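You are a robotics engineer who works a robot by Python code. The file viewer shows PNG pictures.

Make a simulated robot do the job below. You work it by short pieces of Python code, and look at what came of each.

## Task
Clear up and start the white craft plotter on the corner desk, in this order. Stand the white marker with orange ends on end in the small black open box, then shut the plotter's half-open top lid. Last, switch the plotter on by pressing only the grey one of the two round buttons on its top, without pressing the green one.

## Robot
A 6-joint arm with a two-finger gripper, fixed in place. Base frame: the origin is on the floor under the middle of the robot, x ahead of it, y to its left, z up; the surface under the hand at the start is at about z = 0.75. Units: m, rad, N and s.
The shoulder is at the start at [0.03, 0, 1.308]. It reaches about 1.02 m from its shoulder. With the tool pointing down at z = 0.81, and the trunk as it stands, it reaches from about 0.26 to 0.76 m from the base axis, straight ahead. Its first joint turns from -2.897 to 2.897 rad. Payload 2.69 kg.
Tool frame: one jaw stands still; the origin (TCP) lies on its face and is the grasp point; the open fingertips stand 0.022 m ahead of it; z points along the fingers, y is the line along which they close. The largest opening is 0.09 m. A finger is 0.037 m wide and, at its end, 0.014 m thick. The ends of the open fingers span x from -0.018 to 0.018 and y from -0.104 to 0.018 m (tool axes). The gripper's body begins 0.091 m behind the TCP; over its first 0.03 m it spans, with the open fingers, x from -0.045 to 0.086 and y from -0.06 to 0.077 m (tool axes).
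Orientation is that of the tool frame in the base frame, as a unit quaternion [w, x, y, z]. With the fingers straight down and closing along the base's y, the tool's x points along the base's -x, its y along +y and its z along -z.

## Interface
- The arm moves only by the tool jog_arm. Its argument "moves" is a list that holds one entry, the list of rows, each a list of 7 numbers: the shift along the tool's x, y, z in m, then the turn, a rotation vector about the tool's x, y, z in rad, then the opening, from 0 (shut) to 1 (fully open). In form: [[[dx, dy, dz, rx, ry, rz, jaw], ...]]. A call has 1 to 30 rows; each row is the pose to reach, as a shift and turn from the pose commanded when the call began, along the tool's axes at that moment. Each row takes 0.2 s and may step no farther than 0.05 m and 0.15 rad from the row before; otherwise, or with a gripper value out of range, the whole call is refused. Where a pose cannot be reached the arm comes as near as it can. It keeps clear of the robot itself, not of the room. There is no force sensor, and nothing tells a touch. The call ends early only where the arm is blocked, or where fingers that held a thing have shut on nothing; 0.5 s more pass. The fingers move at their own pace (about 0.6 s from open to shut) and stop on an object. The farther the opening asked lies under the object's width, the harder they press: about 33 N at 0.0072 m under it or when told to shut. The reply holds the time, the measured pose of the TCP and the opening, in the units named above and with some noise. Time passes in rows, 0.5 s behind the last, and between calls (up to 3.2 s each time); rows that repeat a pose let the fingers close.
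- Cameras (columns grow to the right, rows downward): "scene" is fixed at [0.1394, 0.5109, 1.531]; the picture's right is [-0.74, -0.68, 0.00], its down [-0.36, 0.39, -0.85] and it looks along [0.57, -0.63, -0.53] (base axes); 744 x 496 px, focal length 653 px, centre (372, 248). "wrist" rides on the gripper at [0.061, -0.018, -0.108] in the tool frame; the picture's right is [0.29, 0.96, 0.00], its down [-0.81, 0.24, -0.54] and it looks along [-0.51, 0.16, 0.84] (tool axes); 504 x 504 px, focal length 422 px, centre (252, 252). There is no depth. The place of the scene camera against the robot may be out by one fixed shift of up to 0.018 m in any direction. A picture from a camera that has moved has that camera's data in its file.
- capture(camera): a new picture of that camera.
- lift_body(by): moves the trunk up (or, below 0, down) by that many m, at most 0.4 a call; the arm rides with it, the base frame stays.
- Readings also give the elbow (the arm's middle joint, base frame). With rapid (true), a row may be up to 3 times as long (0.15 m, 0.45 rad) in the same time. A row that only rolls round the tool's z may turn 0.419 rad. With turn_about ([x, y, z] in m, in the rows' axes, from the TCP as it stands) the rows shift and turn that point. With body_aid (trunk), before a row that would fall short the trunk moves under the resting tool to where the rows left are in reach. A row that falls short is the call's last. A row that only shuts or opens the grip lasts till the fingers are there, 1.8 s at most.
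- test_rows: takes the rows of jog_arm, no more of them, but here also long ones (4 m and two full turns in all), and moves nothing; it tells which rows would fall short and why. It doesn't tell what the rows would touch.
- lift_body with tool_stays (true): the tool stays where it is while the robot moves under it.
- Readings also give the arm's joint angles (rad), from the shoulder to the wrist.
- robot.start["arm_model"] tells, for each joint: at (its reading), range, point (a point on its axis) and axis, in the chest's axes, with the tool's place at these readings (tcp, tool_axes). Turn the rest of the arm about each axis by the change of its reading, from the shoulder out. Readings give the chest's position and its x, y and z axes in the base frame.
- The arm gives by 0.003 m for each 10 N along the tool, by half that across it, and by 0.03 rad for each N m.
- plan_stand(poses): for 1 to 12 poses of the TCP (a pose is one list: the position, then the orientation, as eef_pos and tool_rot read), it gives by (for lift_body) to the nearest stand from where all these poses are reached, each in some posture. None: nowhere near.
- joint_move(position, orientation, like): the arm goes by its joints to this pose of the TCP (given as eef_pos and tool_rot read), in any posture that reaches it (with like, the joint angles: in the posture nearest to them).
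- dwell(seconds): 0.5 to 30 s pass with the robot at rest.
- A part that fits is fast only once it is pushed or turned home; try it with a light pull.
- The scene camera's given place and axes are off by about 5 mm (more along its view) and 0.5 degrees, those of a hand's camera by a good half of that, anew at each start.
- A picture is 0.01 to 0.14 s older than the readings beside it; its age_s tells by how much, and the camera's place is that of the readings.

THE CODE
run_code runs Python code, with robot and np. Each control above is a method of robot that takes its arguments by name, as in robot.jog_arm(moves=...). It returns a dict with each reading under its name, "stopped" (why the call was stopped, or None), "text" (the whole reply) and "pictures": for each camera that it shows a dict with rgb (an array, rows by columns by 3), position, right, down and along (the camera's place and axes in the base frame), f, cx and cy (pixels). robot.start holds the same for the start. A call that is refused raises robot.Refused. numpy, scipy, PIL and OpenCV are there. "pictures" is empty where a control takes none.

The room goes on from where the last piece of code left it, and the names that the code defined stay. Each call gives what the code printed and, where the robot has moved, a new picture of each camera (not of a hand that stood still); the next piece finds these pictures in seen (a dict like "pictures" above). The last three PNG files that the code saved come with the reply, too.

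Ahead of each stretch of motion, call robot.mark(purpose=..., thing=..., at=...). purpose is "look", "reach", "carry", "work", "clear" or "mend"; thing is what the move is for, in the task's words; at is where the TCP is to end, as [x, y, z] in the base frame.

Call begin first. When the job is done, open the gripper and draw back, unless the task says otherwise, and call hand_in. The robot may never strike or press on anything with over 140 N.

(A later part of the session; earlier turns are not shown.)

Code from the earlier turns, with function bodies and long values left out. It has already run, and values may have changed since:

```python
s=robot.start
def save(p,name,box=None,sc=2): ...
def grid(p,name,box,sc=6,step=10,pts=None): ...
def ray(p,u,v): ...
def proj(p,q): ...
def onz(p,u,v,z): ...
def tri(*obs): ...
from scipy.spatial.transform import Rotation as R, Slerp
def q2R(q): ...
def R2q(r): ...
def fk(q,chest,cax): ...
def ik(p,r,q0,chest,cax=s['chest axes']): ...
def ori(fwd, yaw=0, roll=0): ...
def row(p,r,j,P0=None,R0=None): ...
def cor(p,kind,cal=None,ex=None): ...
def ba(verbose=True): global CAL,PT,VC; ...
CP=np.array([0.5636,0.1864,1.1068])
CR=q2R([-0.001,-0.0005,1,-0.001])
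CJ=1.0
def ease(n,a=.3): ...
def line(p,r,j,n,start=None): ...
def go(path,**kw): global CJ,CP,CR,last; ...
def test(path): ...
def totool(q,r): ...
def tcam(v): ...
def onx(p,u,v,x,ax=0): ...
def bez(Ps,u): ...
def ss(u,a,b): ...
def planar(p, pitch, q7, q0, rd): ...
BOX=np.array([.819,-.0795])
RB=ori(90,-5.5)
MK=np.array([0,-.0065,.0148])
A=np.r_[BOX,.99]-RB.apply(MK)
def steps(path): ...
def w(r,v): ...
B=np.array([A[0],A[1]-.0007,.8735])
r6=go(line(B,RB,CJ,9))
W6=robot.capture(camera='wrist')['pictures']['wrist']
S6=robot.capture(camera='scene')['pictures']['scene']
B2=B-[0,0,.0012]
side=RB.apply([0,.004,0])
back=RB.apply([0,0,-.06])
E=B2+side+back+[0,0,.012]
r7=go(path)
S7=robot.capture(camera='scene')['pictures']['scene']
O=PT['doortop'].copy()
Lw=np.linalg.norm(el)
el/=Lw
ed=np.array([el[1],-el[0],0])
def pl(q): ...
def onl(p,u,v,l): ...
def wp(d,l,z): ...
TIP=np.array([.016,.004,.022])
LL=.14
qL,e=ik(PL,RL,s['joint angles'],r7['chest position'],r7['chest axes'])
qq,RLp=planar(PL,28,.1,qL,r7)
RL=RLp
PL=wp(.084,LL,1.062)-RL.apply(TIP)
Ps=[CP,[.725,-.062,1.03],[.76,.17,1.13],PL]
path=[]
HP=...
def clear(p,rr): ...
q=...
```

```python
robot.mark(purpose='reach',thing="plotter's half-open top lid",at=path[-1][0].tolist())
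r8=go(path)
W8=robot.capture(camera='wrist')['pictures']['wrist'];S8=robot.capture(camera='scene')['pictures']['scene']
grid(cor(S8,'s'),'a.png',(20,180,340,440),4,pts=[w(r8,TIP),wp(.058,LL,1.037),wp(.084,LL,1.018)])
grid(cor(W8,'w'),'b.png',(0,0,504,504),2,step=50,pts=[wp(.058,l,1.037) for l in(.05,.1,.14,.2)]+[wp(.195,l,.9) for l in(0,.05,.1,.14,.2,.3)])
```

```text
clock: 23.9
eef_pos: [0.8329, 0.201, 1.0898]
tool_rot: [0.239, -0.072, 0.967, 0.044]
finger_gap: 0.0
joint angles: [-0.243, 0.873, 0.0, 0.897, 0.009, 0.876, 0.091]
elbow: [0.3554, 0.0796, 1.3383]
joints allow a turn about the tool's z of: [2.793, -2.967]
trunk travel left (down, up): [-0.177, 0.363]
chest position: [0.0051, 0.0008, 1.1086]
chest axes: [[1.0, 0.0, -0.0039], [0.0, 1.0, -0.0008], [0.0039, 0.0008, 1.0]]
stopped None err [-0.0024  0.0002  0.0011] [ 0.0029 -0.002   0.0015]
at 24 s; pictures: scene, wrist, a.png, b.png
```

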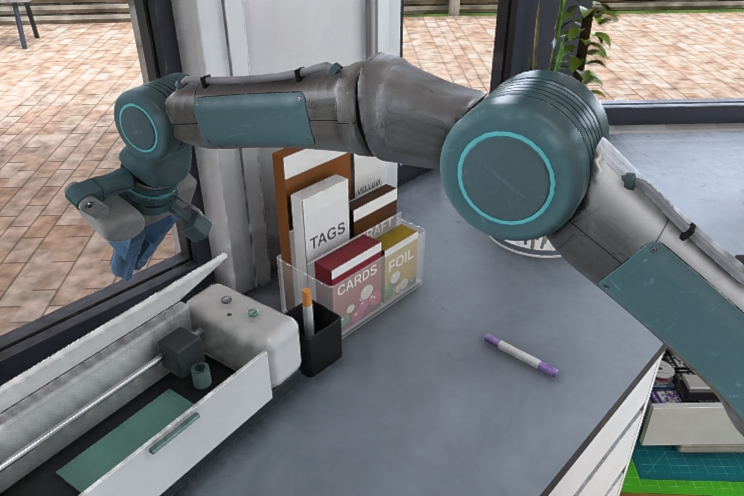

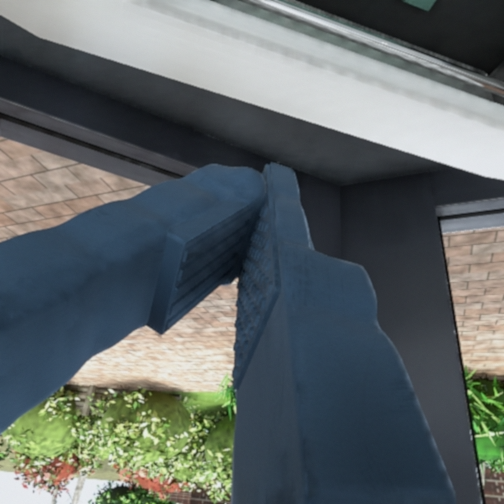

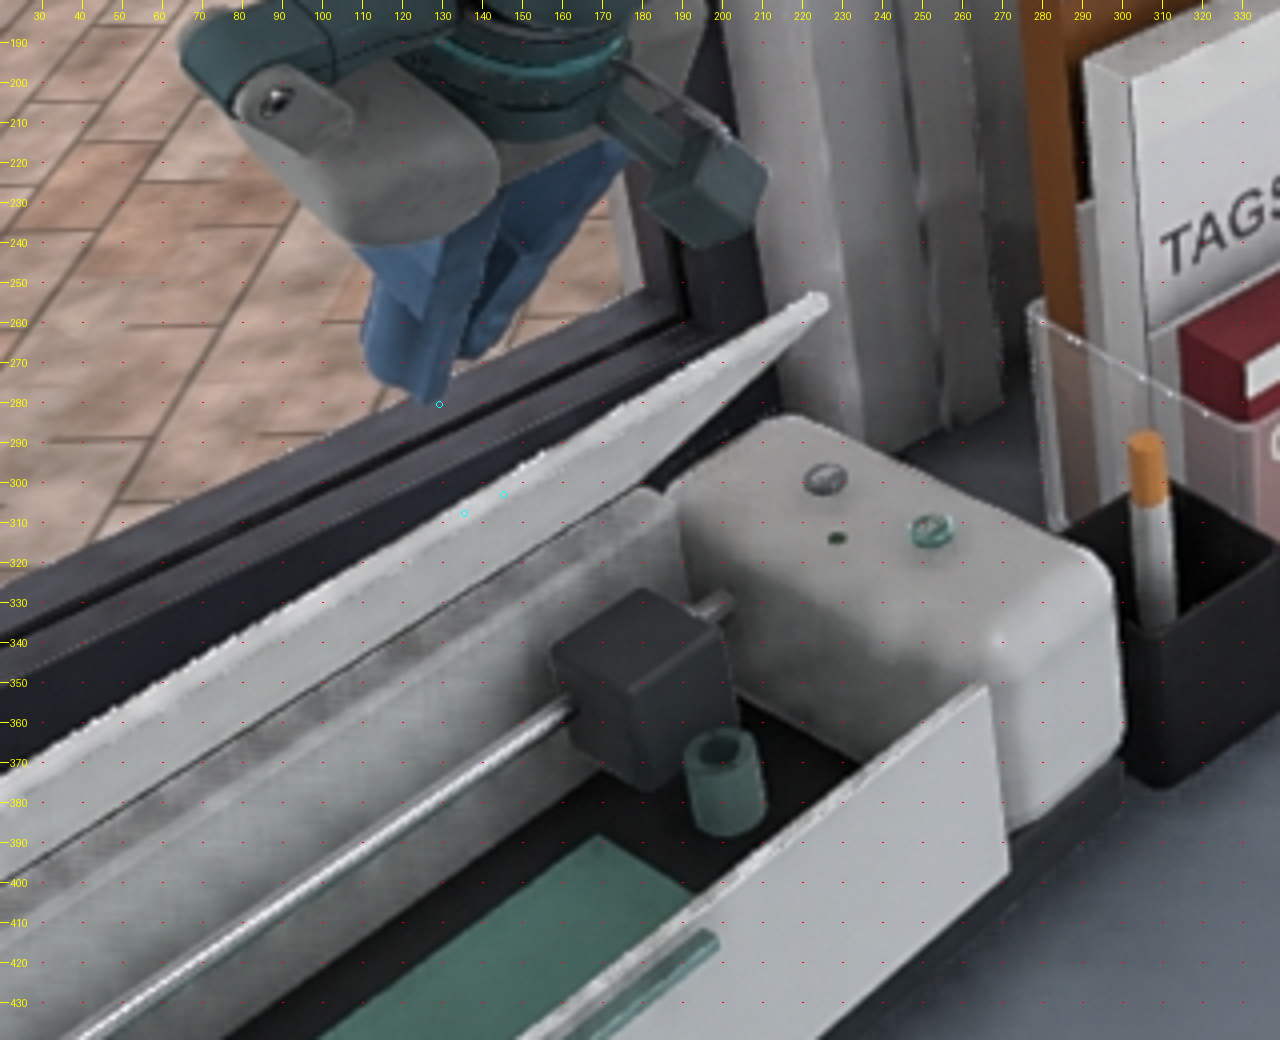

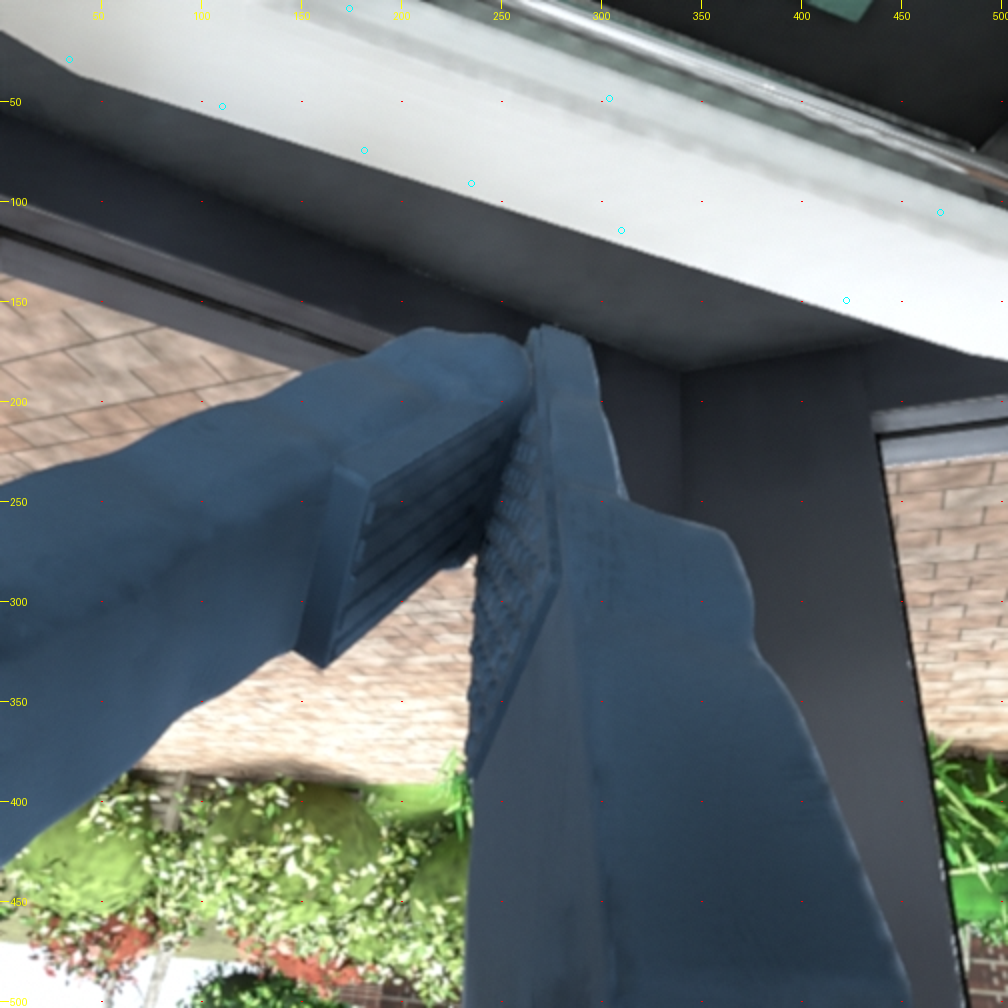

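```python
def arc(a): a=np.radians(a);return np.array([.194-.165*np.cos(a)+.007*np.sin(a),.898+.165*np.sin(a)+.007*np.cos(a)])
RL=CR;c0=pl(CP+RL.apply(TIP));LL=c0[1]
poly=np.array([[c0[0],c0[2]],[.087,1.045],[.087,1.032]]+[arc(a) for a in np.linspace(46,0,24)])
sl=np.r_[0,np.cumsum(np.linalg.norm(np.diff(poly,axis=0),axis=1))];sl/=sl[-1]
path=[(wp(np.interp(u,sl,poly[:,0]),LL,np.interp(u,sl,poly[:,1]))-RL.apply(TIP),RL,0) for u in ease(18,.25)]
print(steps(path));test(path)
robot.mark(purpose='work',thing="plotter's half-open top lid",at=path[-1][0].tolist())
r9=go(path)
W9=robot.capture(camera='wrist')['pictures']['wrist'];S9=robot.capture(camera='scene')['pictures']['scene']
grid(cor(S9,'s'),'a.png',(100,260,340,460),6,pts=[w(r9,TIP)])
print(pl(w(r9,TIP)))
```

```text
(np.float64(0.011784059713018576), 0.0)
every row is in reach
clock: 28.2
eef_pos: [0.7804, 0.1924, 0.9352]
tool_rot: [0.239, -0.071, 0.967, 0.044]
finger_gap: 0.0
joint angles: [-0.251, 0.864, 0.0, 1.351, 0.005, 0.431, 0.099]
elbow: [0.3574, 0.0836, 1.338]
joints allow a turn about the tool's z of: [2.793, -3.142]
trunk travel left (down, up): [-0.177, 0.363]
chest position: [0.005, 0.0009, 1.1086]
chest axes: [[1.0, 0.0, -0.0039], [0.0, 1.0, -0.0009], [0.0039, 0.0009, 1.0]]
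stopped None err [-0.0003 -0.0016  0.0035] [ 0.0034 -0.002  -0.0004]
[0.0285 0.1386 0.9085]
at 28 s; pictures: scene, wrist, a.png
```

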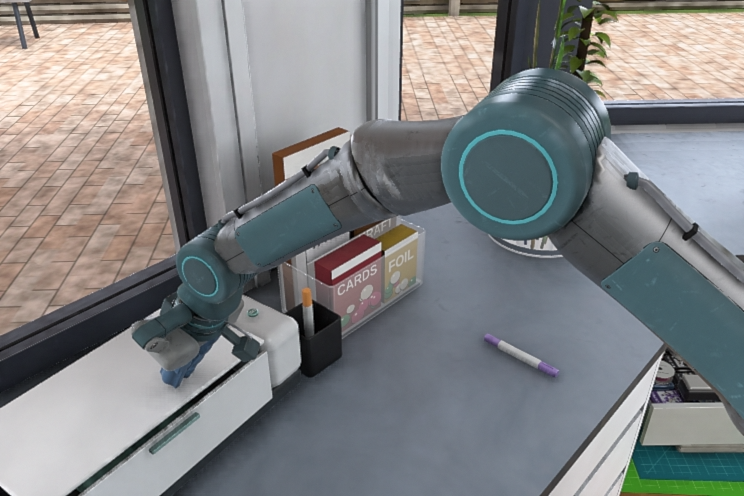

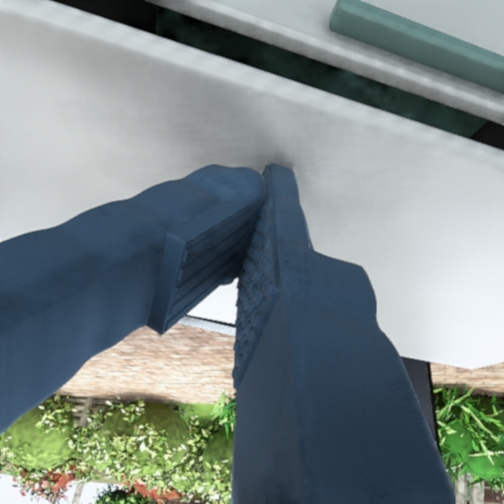

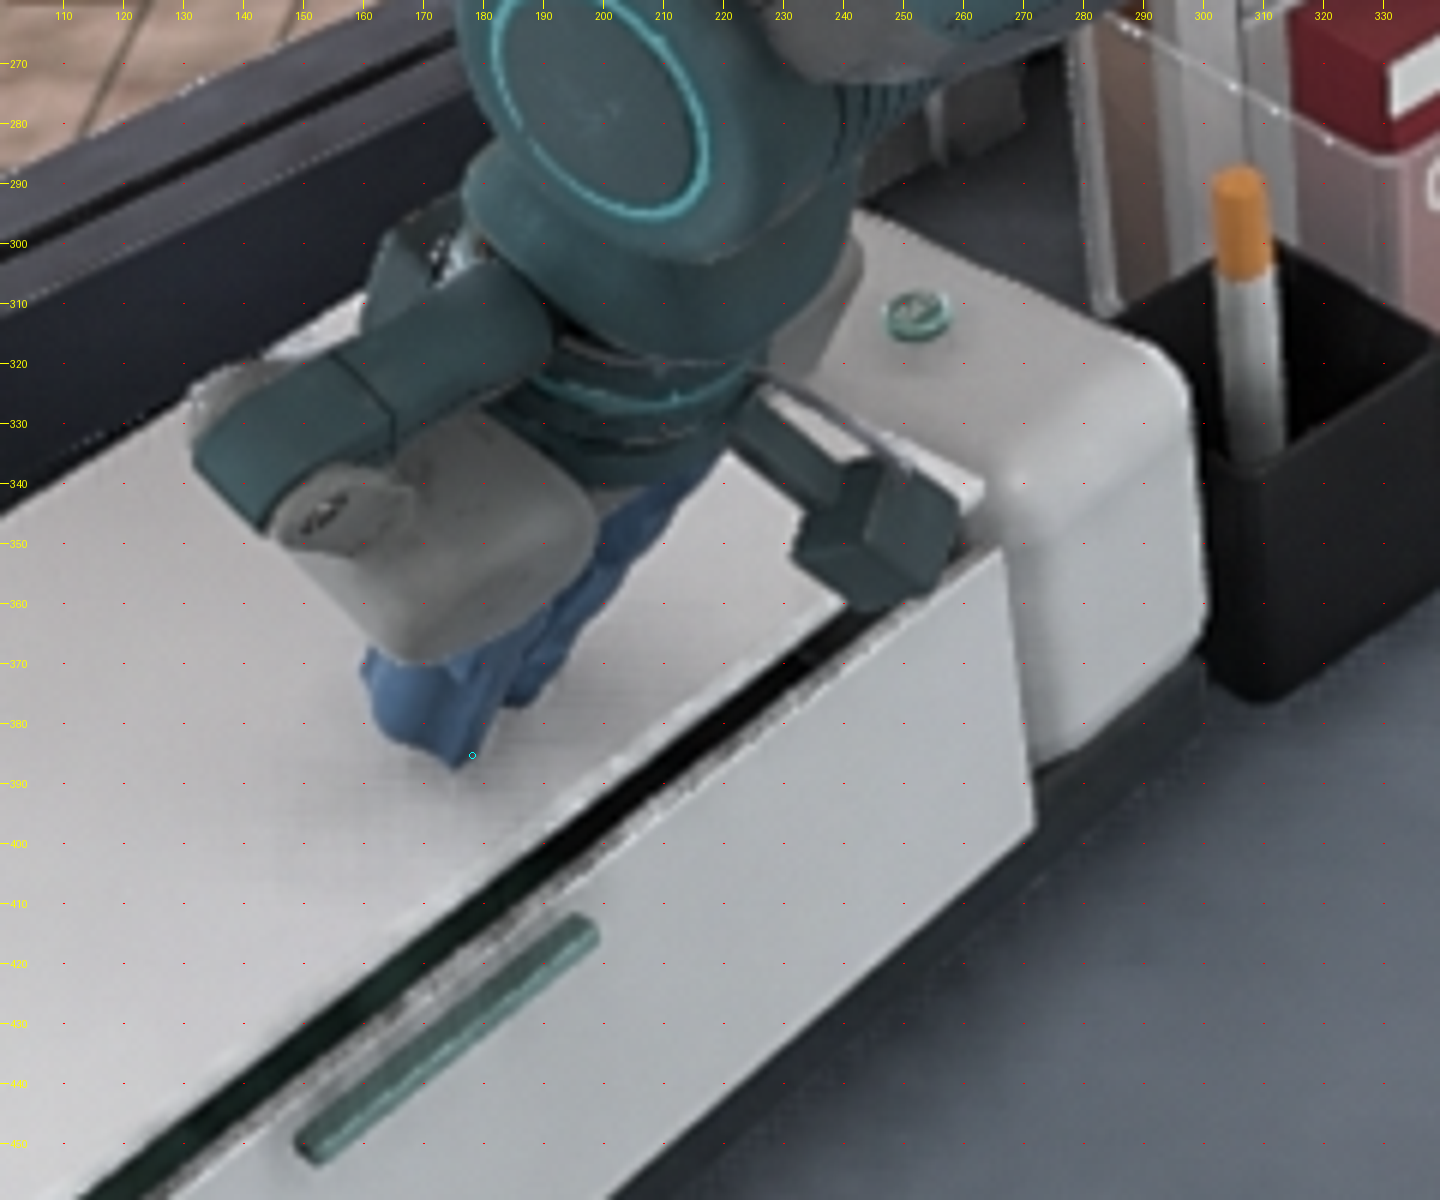

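```python
S9c=cor(S9,'s');W9c=cor(W9,'w')
print('front corner',onl(S9c,263,339,0),onl(S9c,263.5,342.5,0))
def edge(obs):
    # line along el seen in several views -> (d,z)
    A=[];b=[]
    for p,u,v in obs:
        o,d=ray(p,u,v);o=pl(o);dd=np.array([d@ed,d[2]]);n=np.array([-dd[1],dd[0]])/np.linalg.norm(dd);A.append(n);b.append(n@o[[0,2]])
    return np.linalg.lstsq(np.array(A),np.array(b),rcond=None)[0]
g=W9['rgb'].mean(2);print([(v,int(g[v,300])) for v in range(15,110,3)])
g=S9['rgb'].mean(2);print([(v,int(g[v,190])) for v in range(385,415)]);print([(v,int(g[v,100])) for v in range(340,352)])
grid(W9,'a.png',(100,0,400,200),4)
print('rear top edge',edge([(S9c,100,345.5),(W9c,440,364)]))
```

```text
front corner [ 0.0014 -0.      0.9081] [ 0.0012 -0.      0.9014]
[(15, 172), (18, 174), (21, 175), (24, 176), (27, 174), (30, 172), (33, 184), (36, 185), (39, 171), (42, 131), (45, 117), (48, 115), (51, 97), (54, 57), (57, 17), (60, 21), (63, 22), (66, 22), (69, 26), (72, 24), (75, 26), (78, 26), (81, 22), (84, 161), (87, 184), (90, 184), (93, 189), (96, 190), (99, 188), (102, 180), (105, 163), (108, 160)]
[(385, 143), (386, 144), (387, 145), (388, 150), (389, 150), (390, 154), (391, 154), (392, 157), (393, 158), (394, 160), (395, 170), (396, 170), (397, 176), (398, 167), (399, 135), (400, 65), (401, 12), (402, 5), (403, 14), (404, 16), (405, 12), (406, 25), (407, 77), (408, 127), (409, 128), (410, 139), (411, 146), (412, 134), (413, 129), (414, 133)]
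[(340, 29), (341, 31), (342, 30), (343, 28), (344, 24), (345, 63), (346, 143), (347, 182), (348, 180), (349, 177), (350, 177), (351, 178)]
rear top edge [0.1974 0.9016]
at 28 s; pictures: a.png
```

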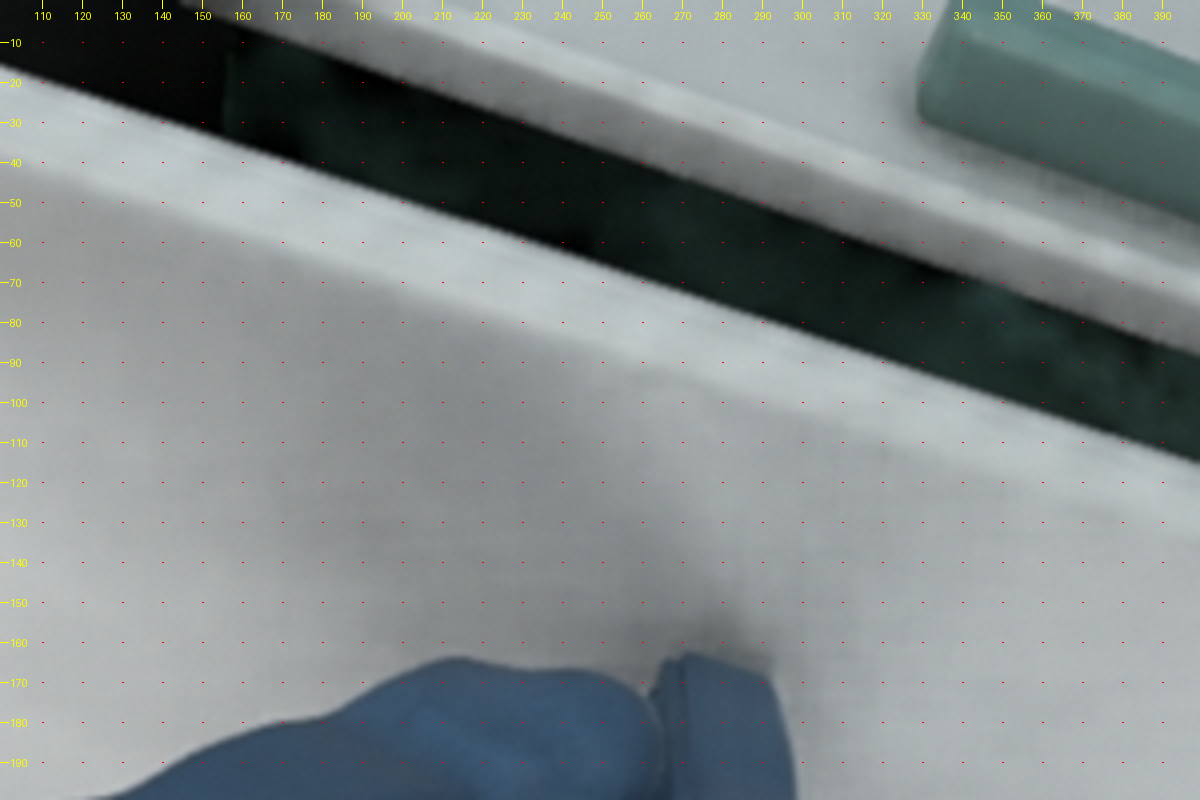

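```python
P=CP-[0,0,.010]
robot.mark(purpose='work',thing="plotter's half-open top lid",at=P.tolist())
r10=go(line(P,RL,0,4))
W10=robot.capture(camera='wrist')['pictures']['wrist'];S10=robot.capture(camera='scene')['pictures']['scene']
grid(cor(S10,'s'),'a.png',(100,260,340,460),6,pts=[w(r10,TIP)])
print(pl(w(r10,TIP)))
g=S10['rgb'].mean(2);print([(v,int(g[v,190])) for v in range(385,415)]);print([(v,int(g[v,100])) for v in range(340,352)])
```

```text
clock: 29.2
eef_pos: [0.7806, 0.1934, 0.9272]
tool_rot: [0.24, -0.071, 0.967, 0.045]
finger_gap: 0.0
joint angles: [-0.25, 0.876, 0.0, 1.353, 0.009, 0.415, 0.096]
elbow: [0.3565, 0.0817, 1.341]
joints allow a turn about the tool's z of: [2.793, -3.142]
trunk travel left (down, up): [-0.177, 0.363]
chest position: [0.0031, 0.0017, 1.1087]
chest axes: [[1.0, 0.0001, -0.0033], [-0.0001, 1.0, -0.0008], [0.0033, 0.0008, 1.0]]
stopped None err [-0.0001 -0.0006  0.0055] [ 0.0054 -0.0038 -0.    ]
[0.0289 0.1396 0.9005]
[(385, 121), (386, 128), (387, 128), (388, 131), (389, 132), (390, 135), (391, 132), (392, 138), (393, 141), (394, 143), (395, 145), (396, 148), (397, 148), (398, 148), (399, 160), (400, 169), (401, 180), (402, 179), (403, 177), (404, 127), (405, 60), (406, 35), (407, 79), (408, 124), (409, 128), (410, 145), (411, 151), (412, 139), (413, 134), (414, 137)]
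[(340, 31), (341, 32), (342, 31), (343, 29), (344, 23), (345, 67), (346, 152), (347, 180), (348, 177), (349, 176), (350, 175), (351, 177)]
at 29 s; pictures: scene, wrist, a.png
```

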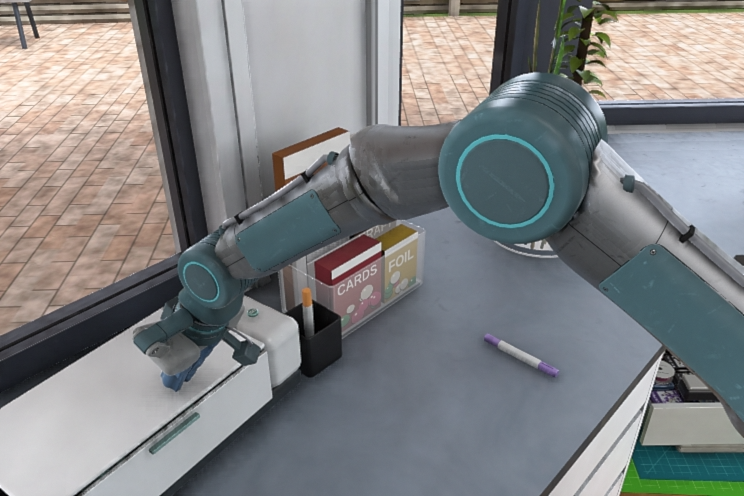

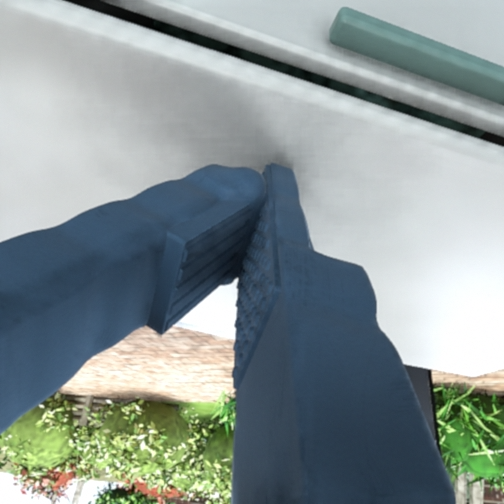

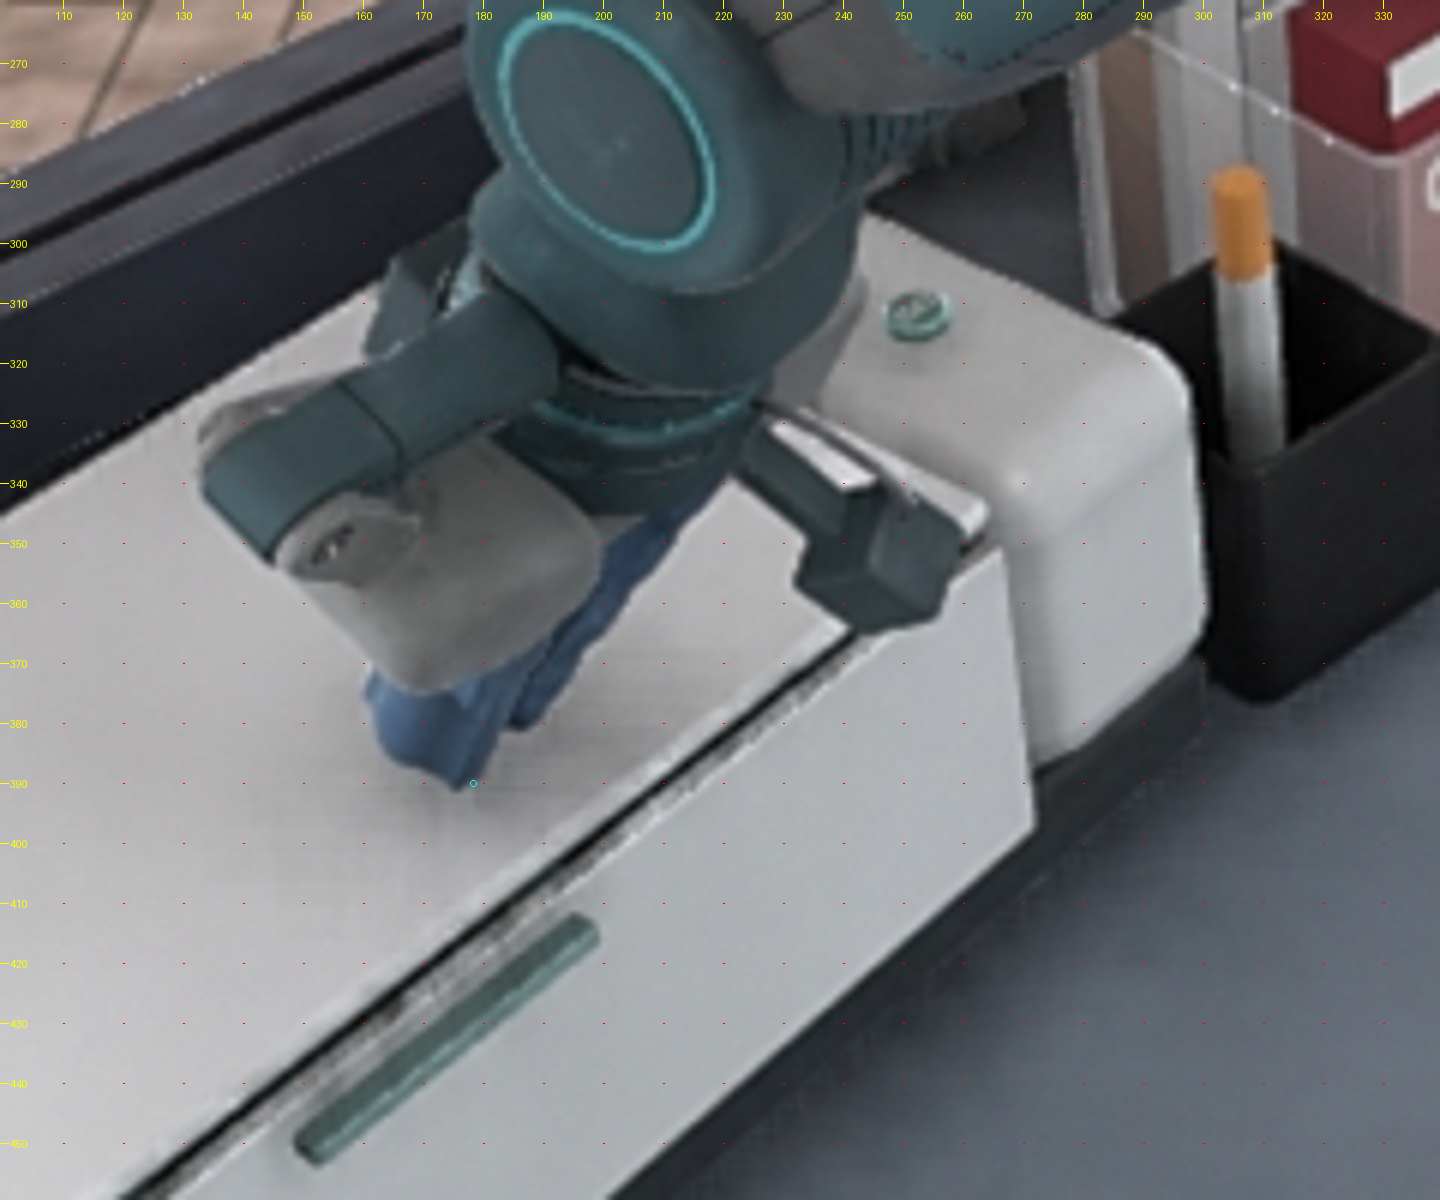

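```python
RP=ori(33,1.5);TIPB=np.array([.0155,.0055,.0215])
GB=PT['grey'].copy();print(GB)
H=GB+[0,0,.016]-RP.apply(TIPB)
Ps=[CP,CP+[0,0,.07],H+[-.005,.02,.05],H];sl=Slerp([0,1],R.concatenate([CR,RP]))
path=[(bez(Ps,u),sl(ss(u,.1,.9)),0) for u in ease(13,.25)]
print(steps(path),[clear(p,r) for p,r,j in path]);test(path+[(H-[0,0,.03],RP,0)])
robot.mark(purpose='reach',thing='grey round button on the plotter',at=H.tolist())
r11=go(path)
W11=robot.capture(camera='wrist')['pictures']['wrist'];S11=robot.capture(camera='scene')['pictures']['scene']
grid(cor(S11,'s'),'a.png',(160,230,340,400),7,pts=[w(r11,TIPB),GB])
grid(cor(W11,'w'),'b.png',(160,20,380,220),5,pts=[w(r11,TIPB),GB,PT['led'],PT['green']])
print(w(r11,TIPB))
```

```text
[0.8985 0.0263 0.9014]
(np.float64(0.028255005879913003), 0.029751467608677137) [np.float64(0.0), np.float64(0.008), np.float64(0.019), np.float64(0.023), np.float64(0.009), np.float64(0.0), np.float64(0.001), np.float64(0.003), np.float64(0.0), np.float64(0.001), np.float64(0.001), np.float64(0.005), np.float64(0.004)]
every row is in reach
clock: 33.0
eef_pos: [0.9003, 0.0215, 0.9447]
tool_rot: [0.285, -0.011, 0.958, 0.005]
finger_gap: 0.0
joint angles: [-0.023, 1.082, 0.0, 0.904, 0.009, 0.574, -0.005]
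elbow: [0.4091, 0.0089, 1.2643]
joints allow a turn about the tool's z of: [2.967, -2.967]
trunk travel left (down, up): [-0.177, 0.363]
chest position: [0.0048, 0.0, 1.1085]
chest axes: [[1.0, 0.0, -0.0045], [0.0, 1.0, -0.0002], [0.0045, 0.0002, 1.0]]
stopped None err [0.0003 0.0006 0.0009] [ 0.0034 -0.0023 -0.0022]
[0.8989 0.0271 0.9182]
at 33 s; pictures: scene, wrist, a.png, b.png
```

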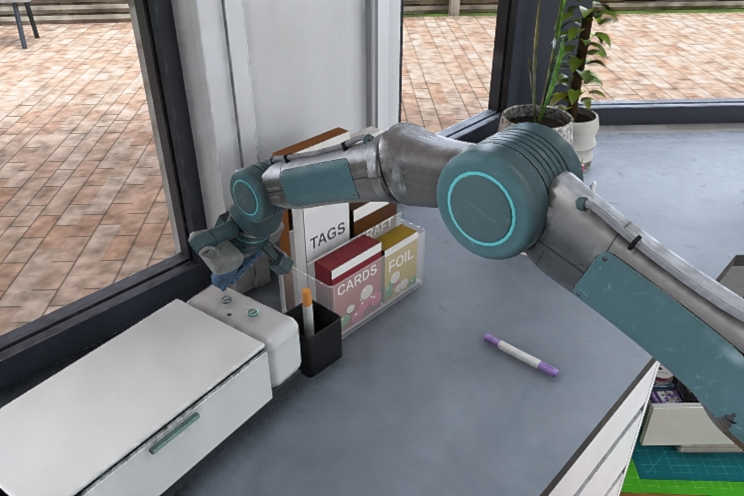

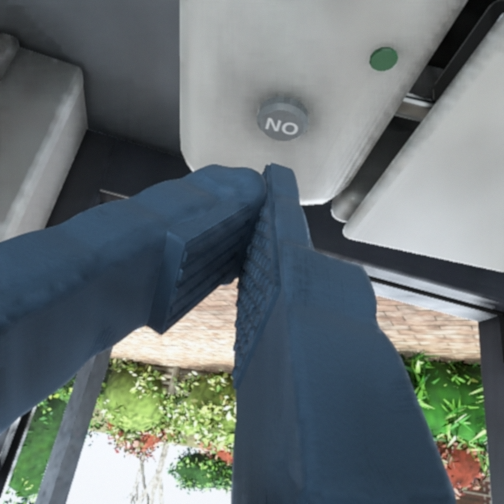

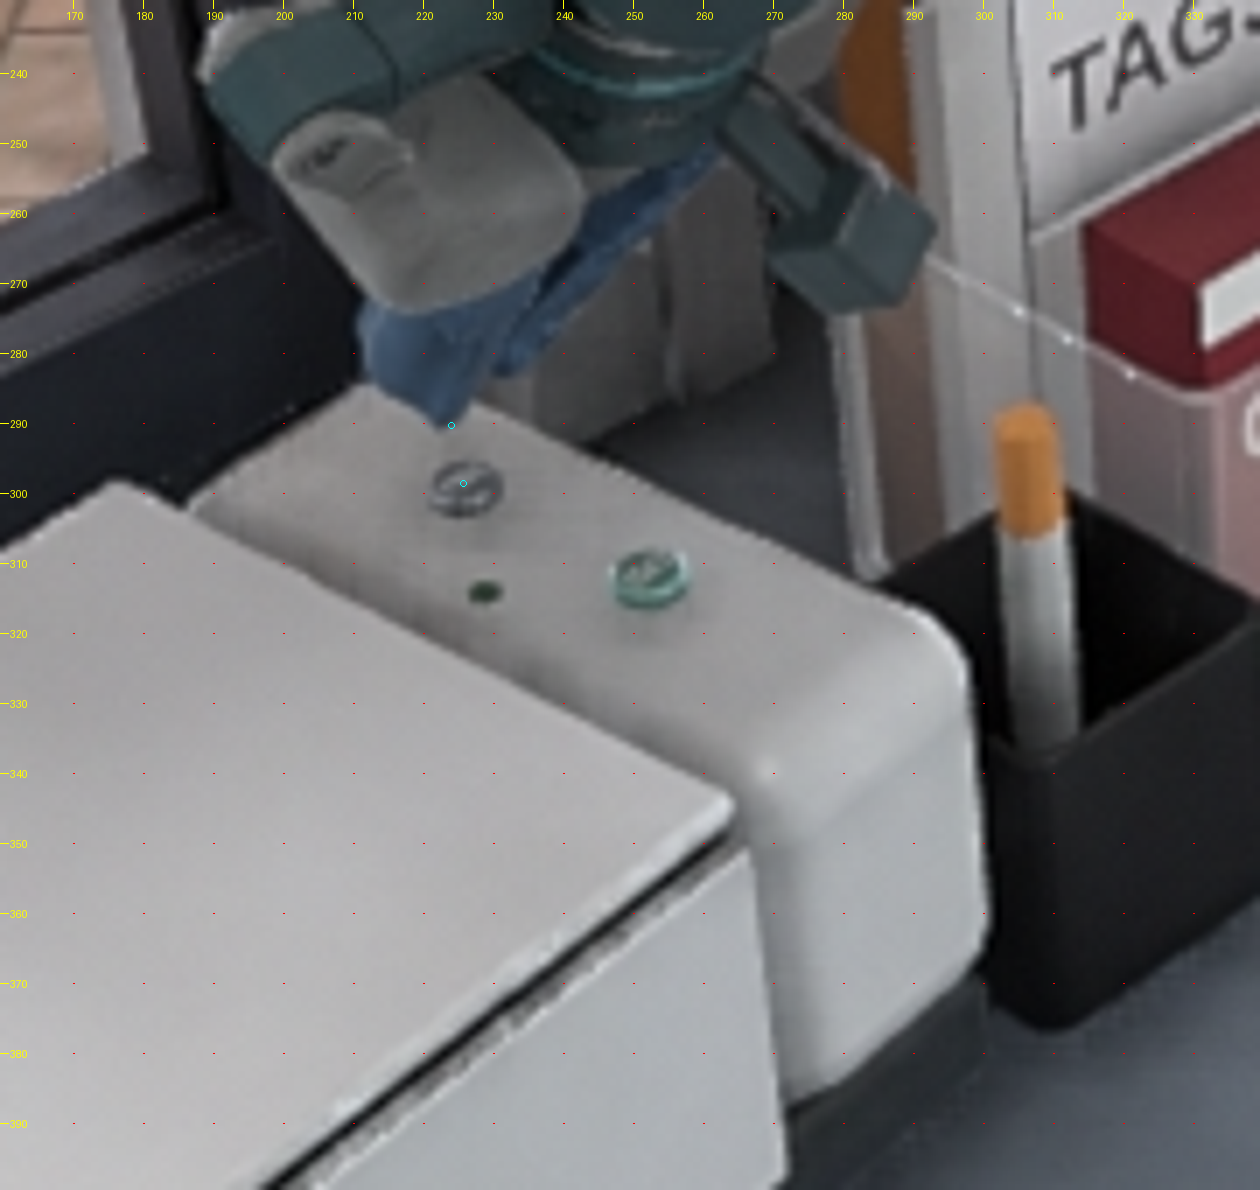

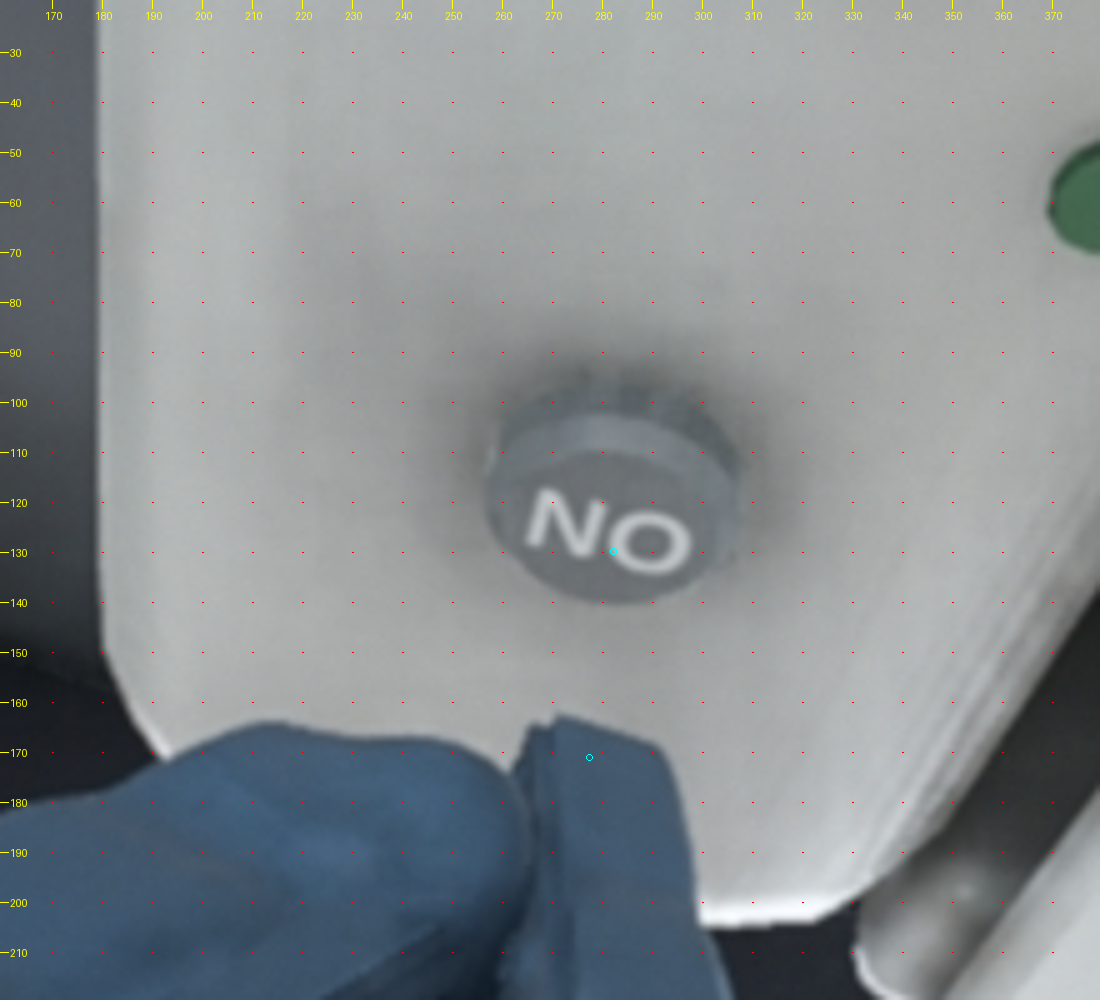

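```python
print(tri((cor(S11,'s'),225.8,298.7),(cor(W11,'w'),281.5,125)))
P=CP+[-.001,-.001,-.025]
robot.mark(purpose='work',thing='grey round button on the plotter',at=P.tolist())
r12=go(line(P,RP,0,6))
W12=robot.capture(camera='wrist')['pictures']['wrist'];S12=robot.capture(camera='scene')['pictures']['scene']
grid(cor(S12,'s'),'a.png',(160,230,340,400),7,pts=[w(r12,TIPB)])
grid(cor(W12,'w'),'b.png',(200,40,440,240),5)
print(w(r12,TIPB))
```

```text
(array([0.8987, 0.0258, 0.9   ]), [0.0006, 0.0006])
clock: 34.3
eef_pos: [0.899, 0.0194, 0.9249]
tool_rot: [0.287, -0.011, 0.958, 0.006]
finger_gap: 0.0
joint angles: [-0.019, 1.103, 0.0, 0.922, 0.014, 0.532, -0.012]
elbow: [0.4104, 0.0077, 1.2558]
joints allow a turn about the tool's z of: [2.967, -2.967]
trunk travel left (down, up): [-0.177, 0.363]
chest position: [0.0044, 0.0002, 1.1079]
chest axes: [[1.0, 0.0, -0.0037], [0.0, 1.0, -0.0001], [0.0037, 0.0001, 1.0]]
stopped None err [ 0.     -0.0005  0.0061] [ 0.0053 -0.0061 -0.0017]
[0.8977 0.025  0.8984]
at 34 s; pictures: scene, wrist, a.png, b.png
```

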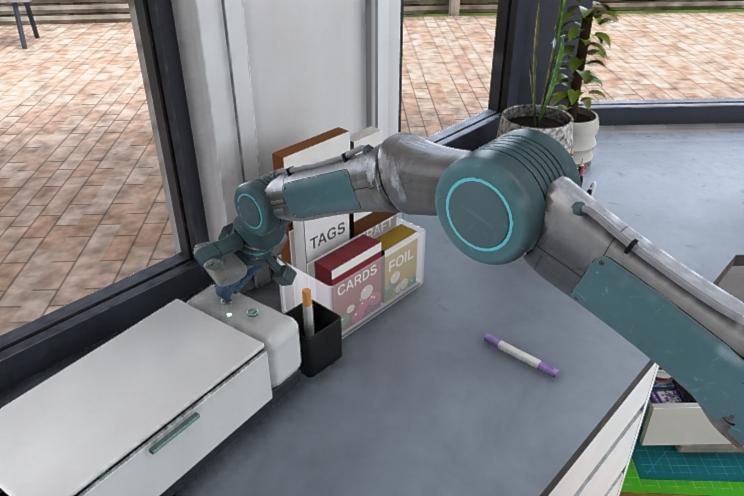

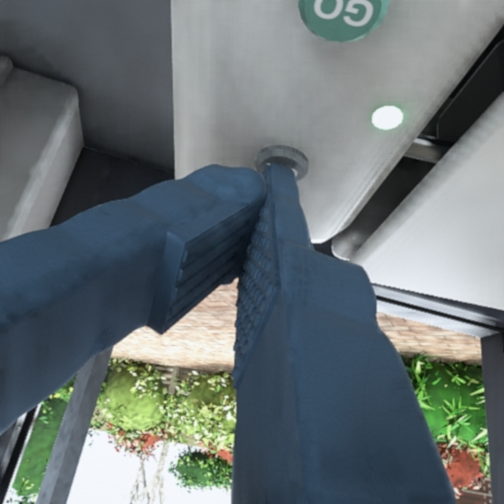

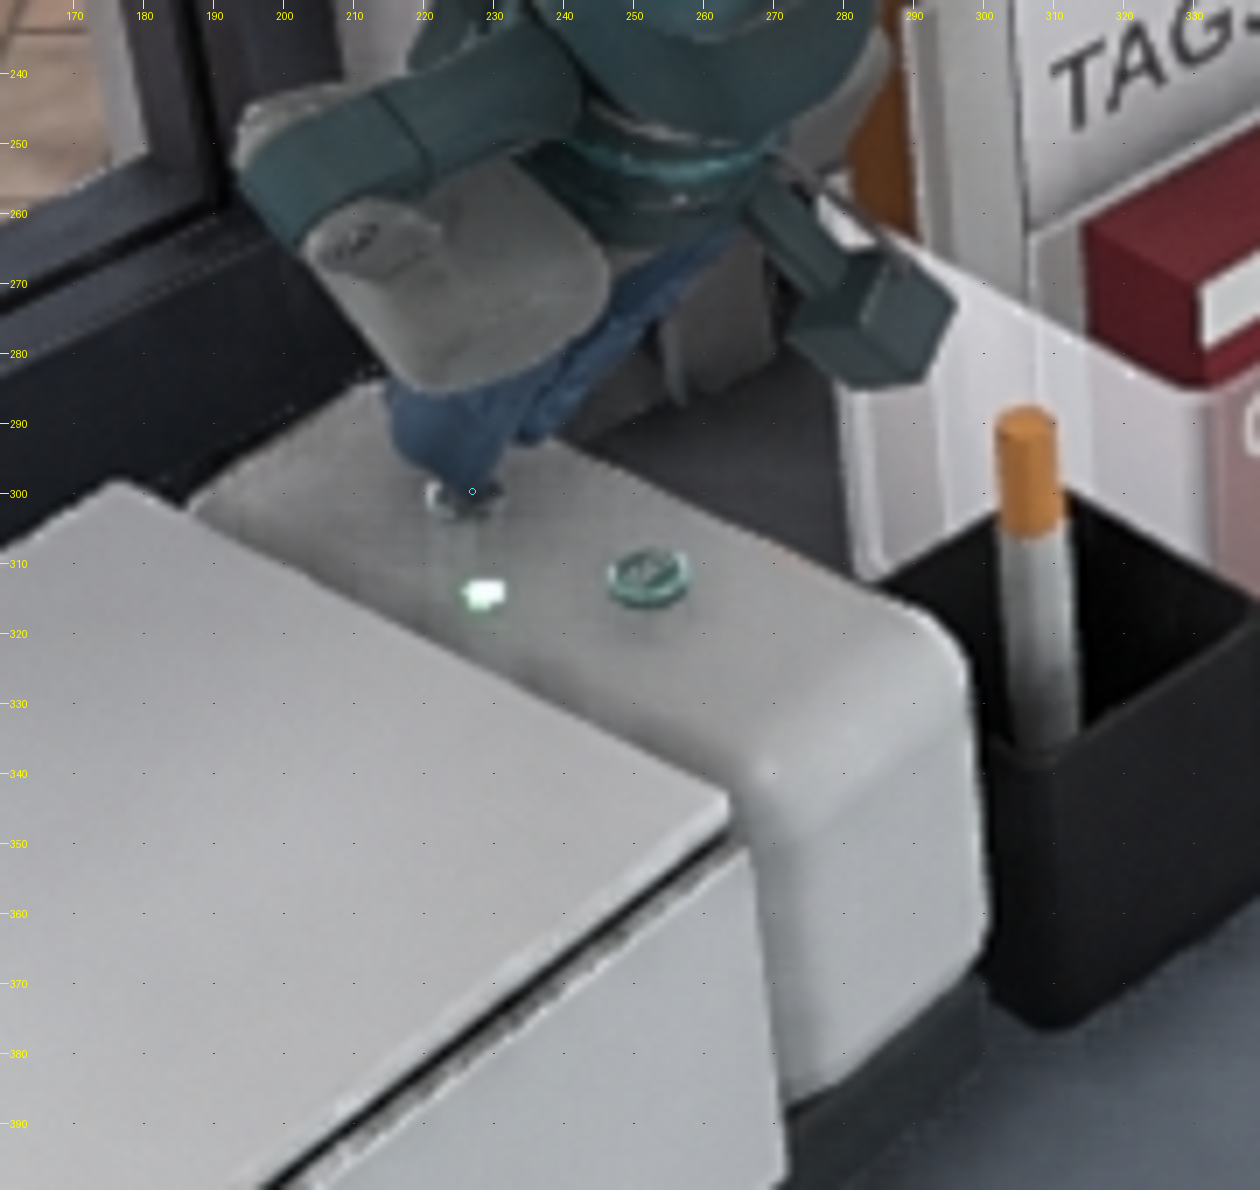

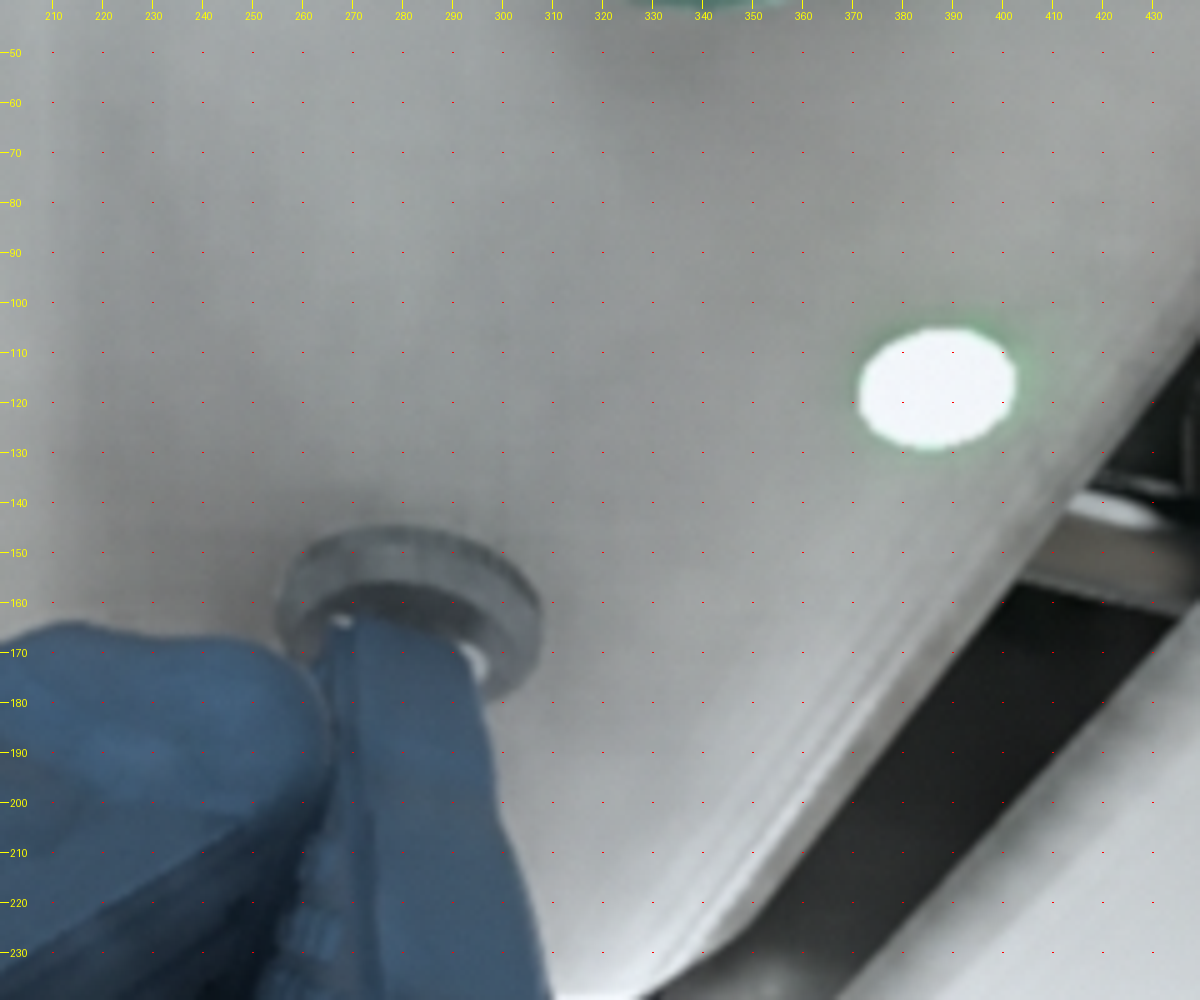

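```python
E=np.array([.72,.03,1.10]);RE=ori(15,1.5);sl=Slerp([0,1],R.concatenate([CR,RE]))
Ps=[CP,CP+[0,0,.10],E+[.08,0,-.02],E]
path=[(bez(Ps,u),sl(ss(u,.25,1)),ss(u,.3,.95)) for u in ease(11,.25)]
print(steps(path));test(path)
robot.mark(purpose='clear',thing='white craft plotter',at=E.tolist())
r13=go(path)
S13=robot.capture(camera='scene')['pictures']['scene'];save(S13,'a.png',None,2)
```

```text
(np.float64(0.030887930907983016), 0.06919993667071736)
every row is in reach
clock: 37.0
eef_pos: [0.7192, 0.0289, 1.1023]
tool_rot: [0.134, -0.01, 0.991, 0.002]
finger_gap: 0.0901
joint angles: [-0.044, 0.583, 0.0, 1.337, -0.003, 0.949, 0.023]
elbow: [0.2857, 0.0079, 1.4258]
joints allow a turn about the tool's z of: [2.967, -2.967]
trunk travel left (down, up): [-0.177, 0.363]
chest position: [0.0041, 0.0002, 1.1078]
chest axes: [[1.0, 0.0, -0.0034], [0.0, 1.0, -0.0001], [0.0034, 0.0001, 1.0]]
stopped None err [-0.0008 -0.0011  0.0023] [ 0.0014 -0.007  -0.0058]
at 37 s; pictures: scene, wrist, a.png
```

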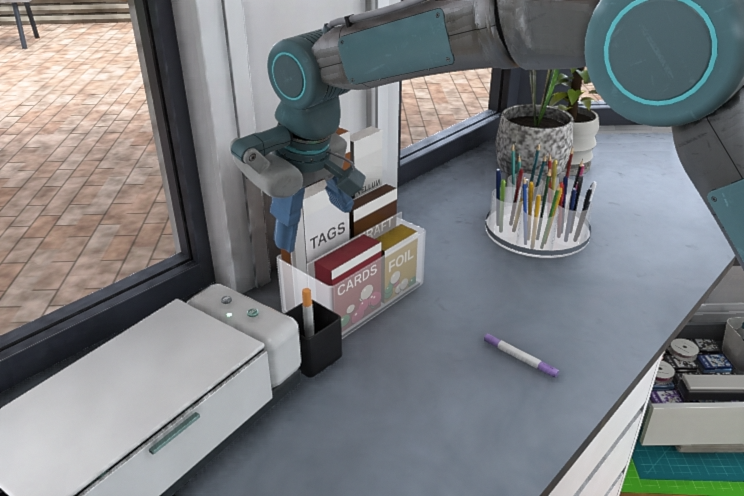

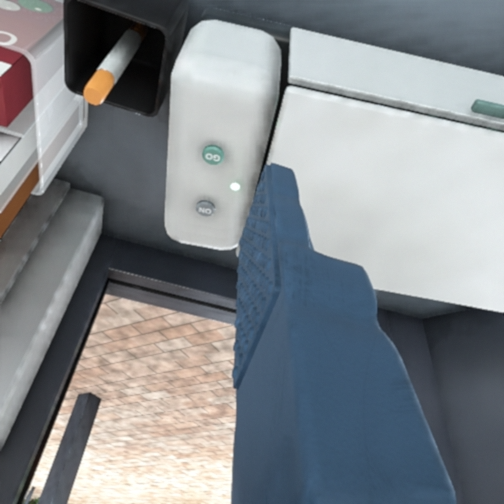

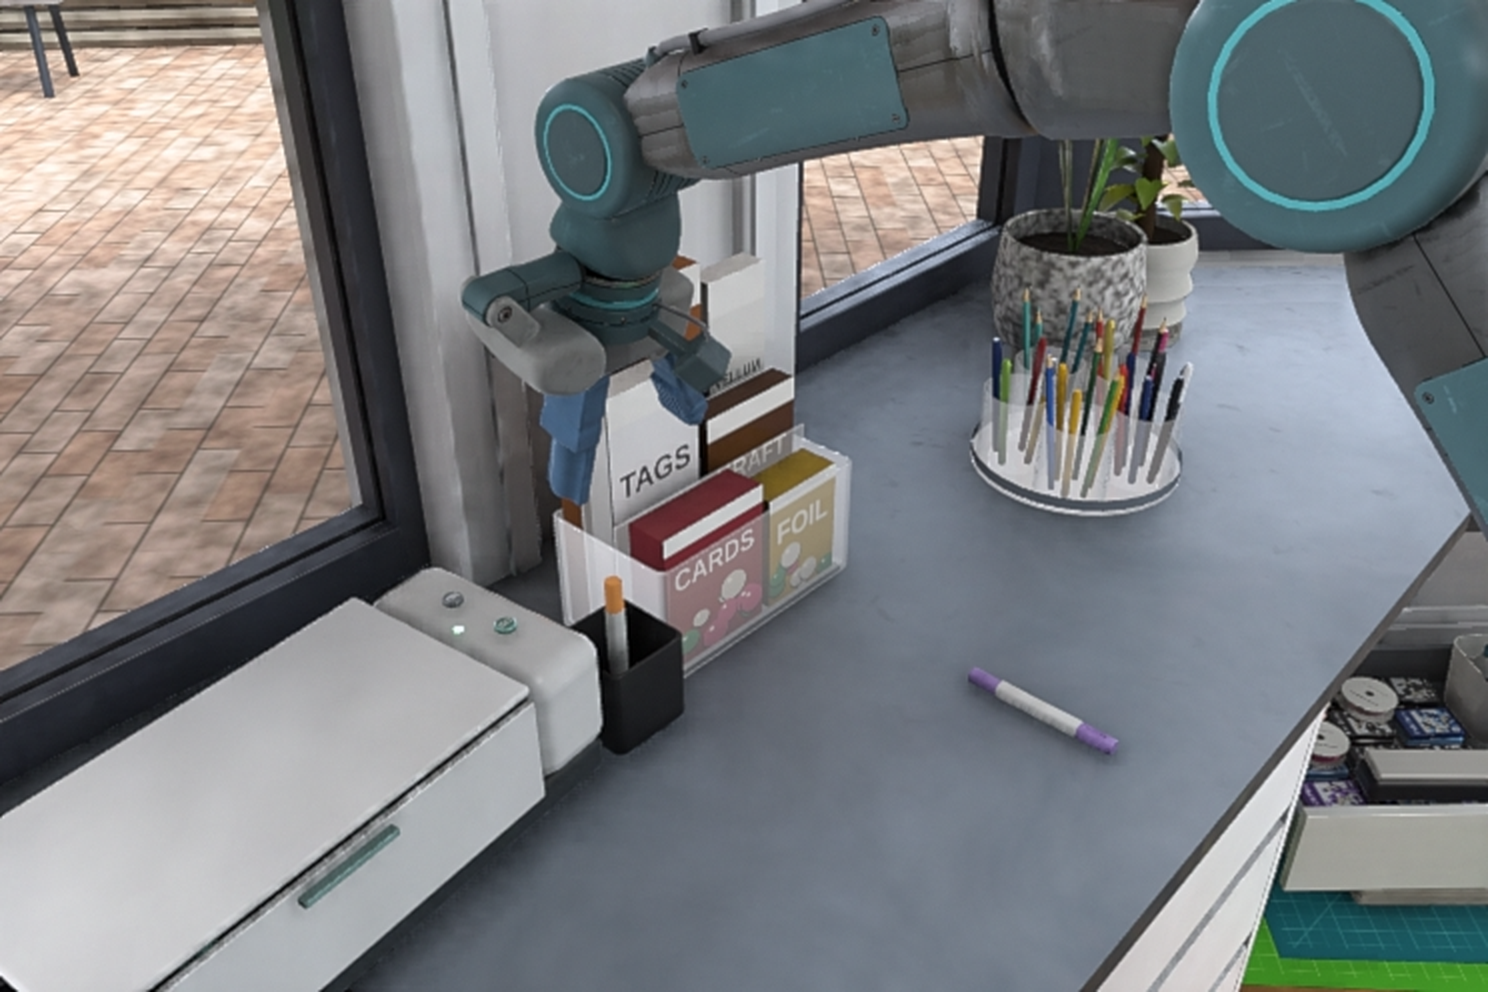

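Request:
hand_in()

```text
Handed in.
```

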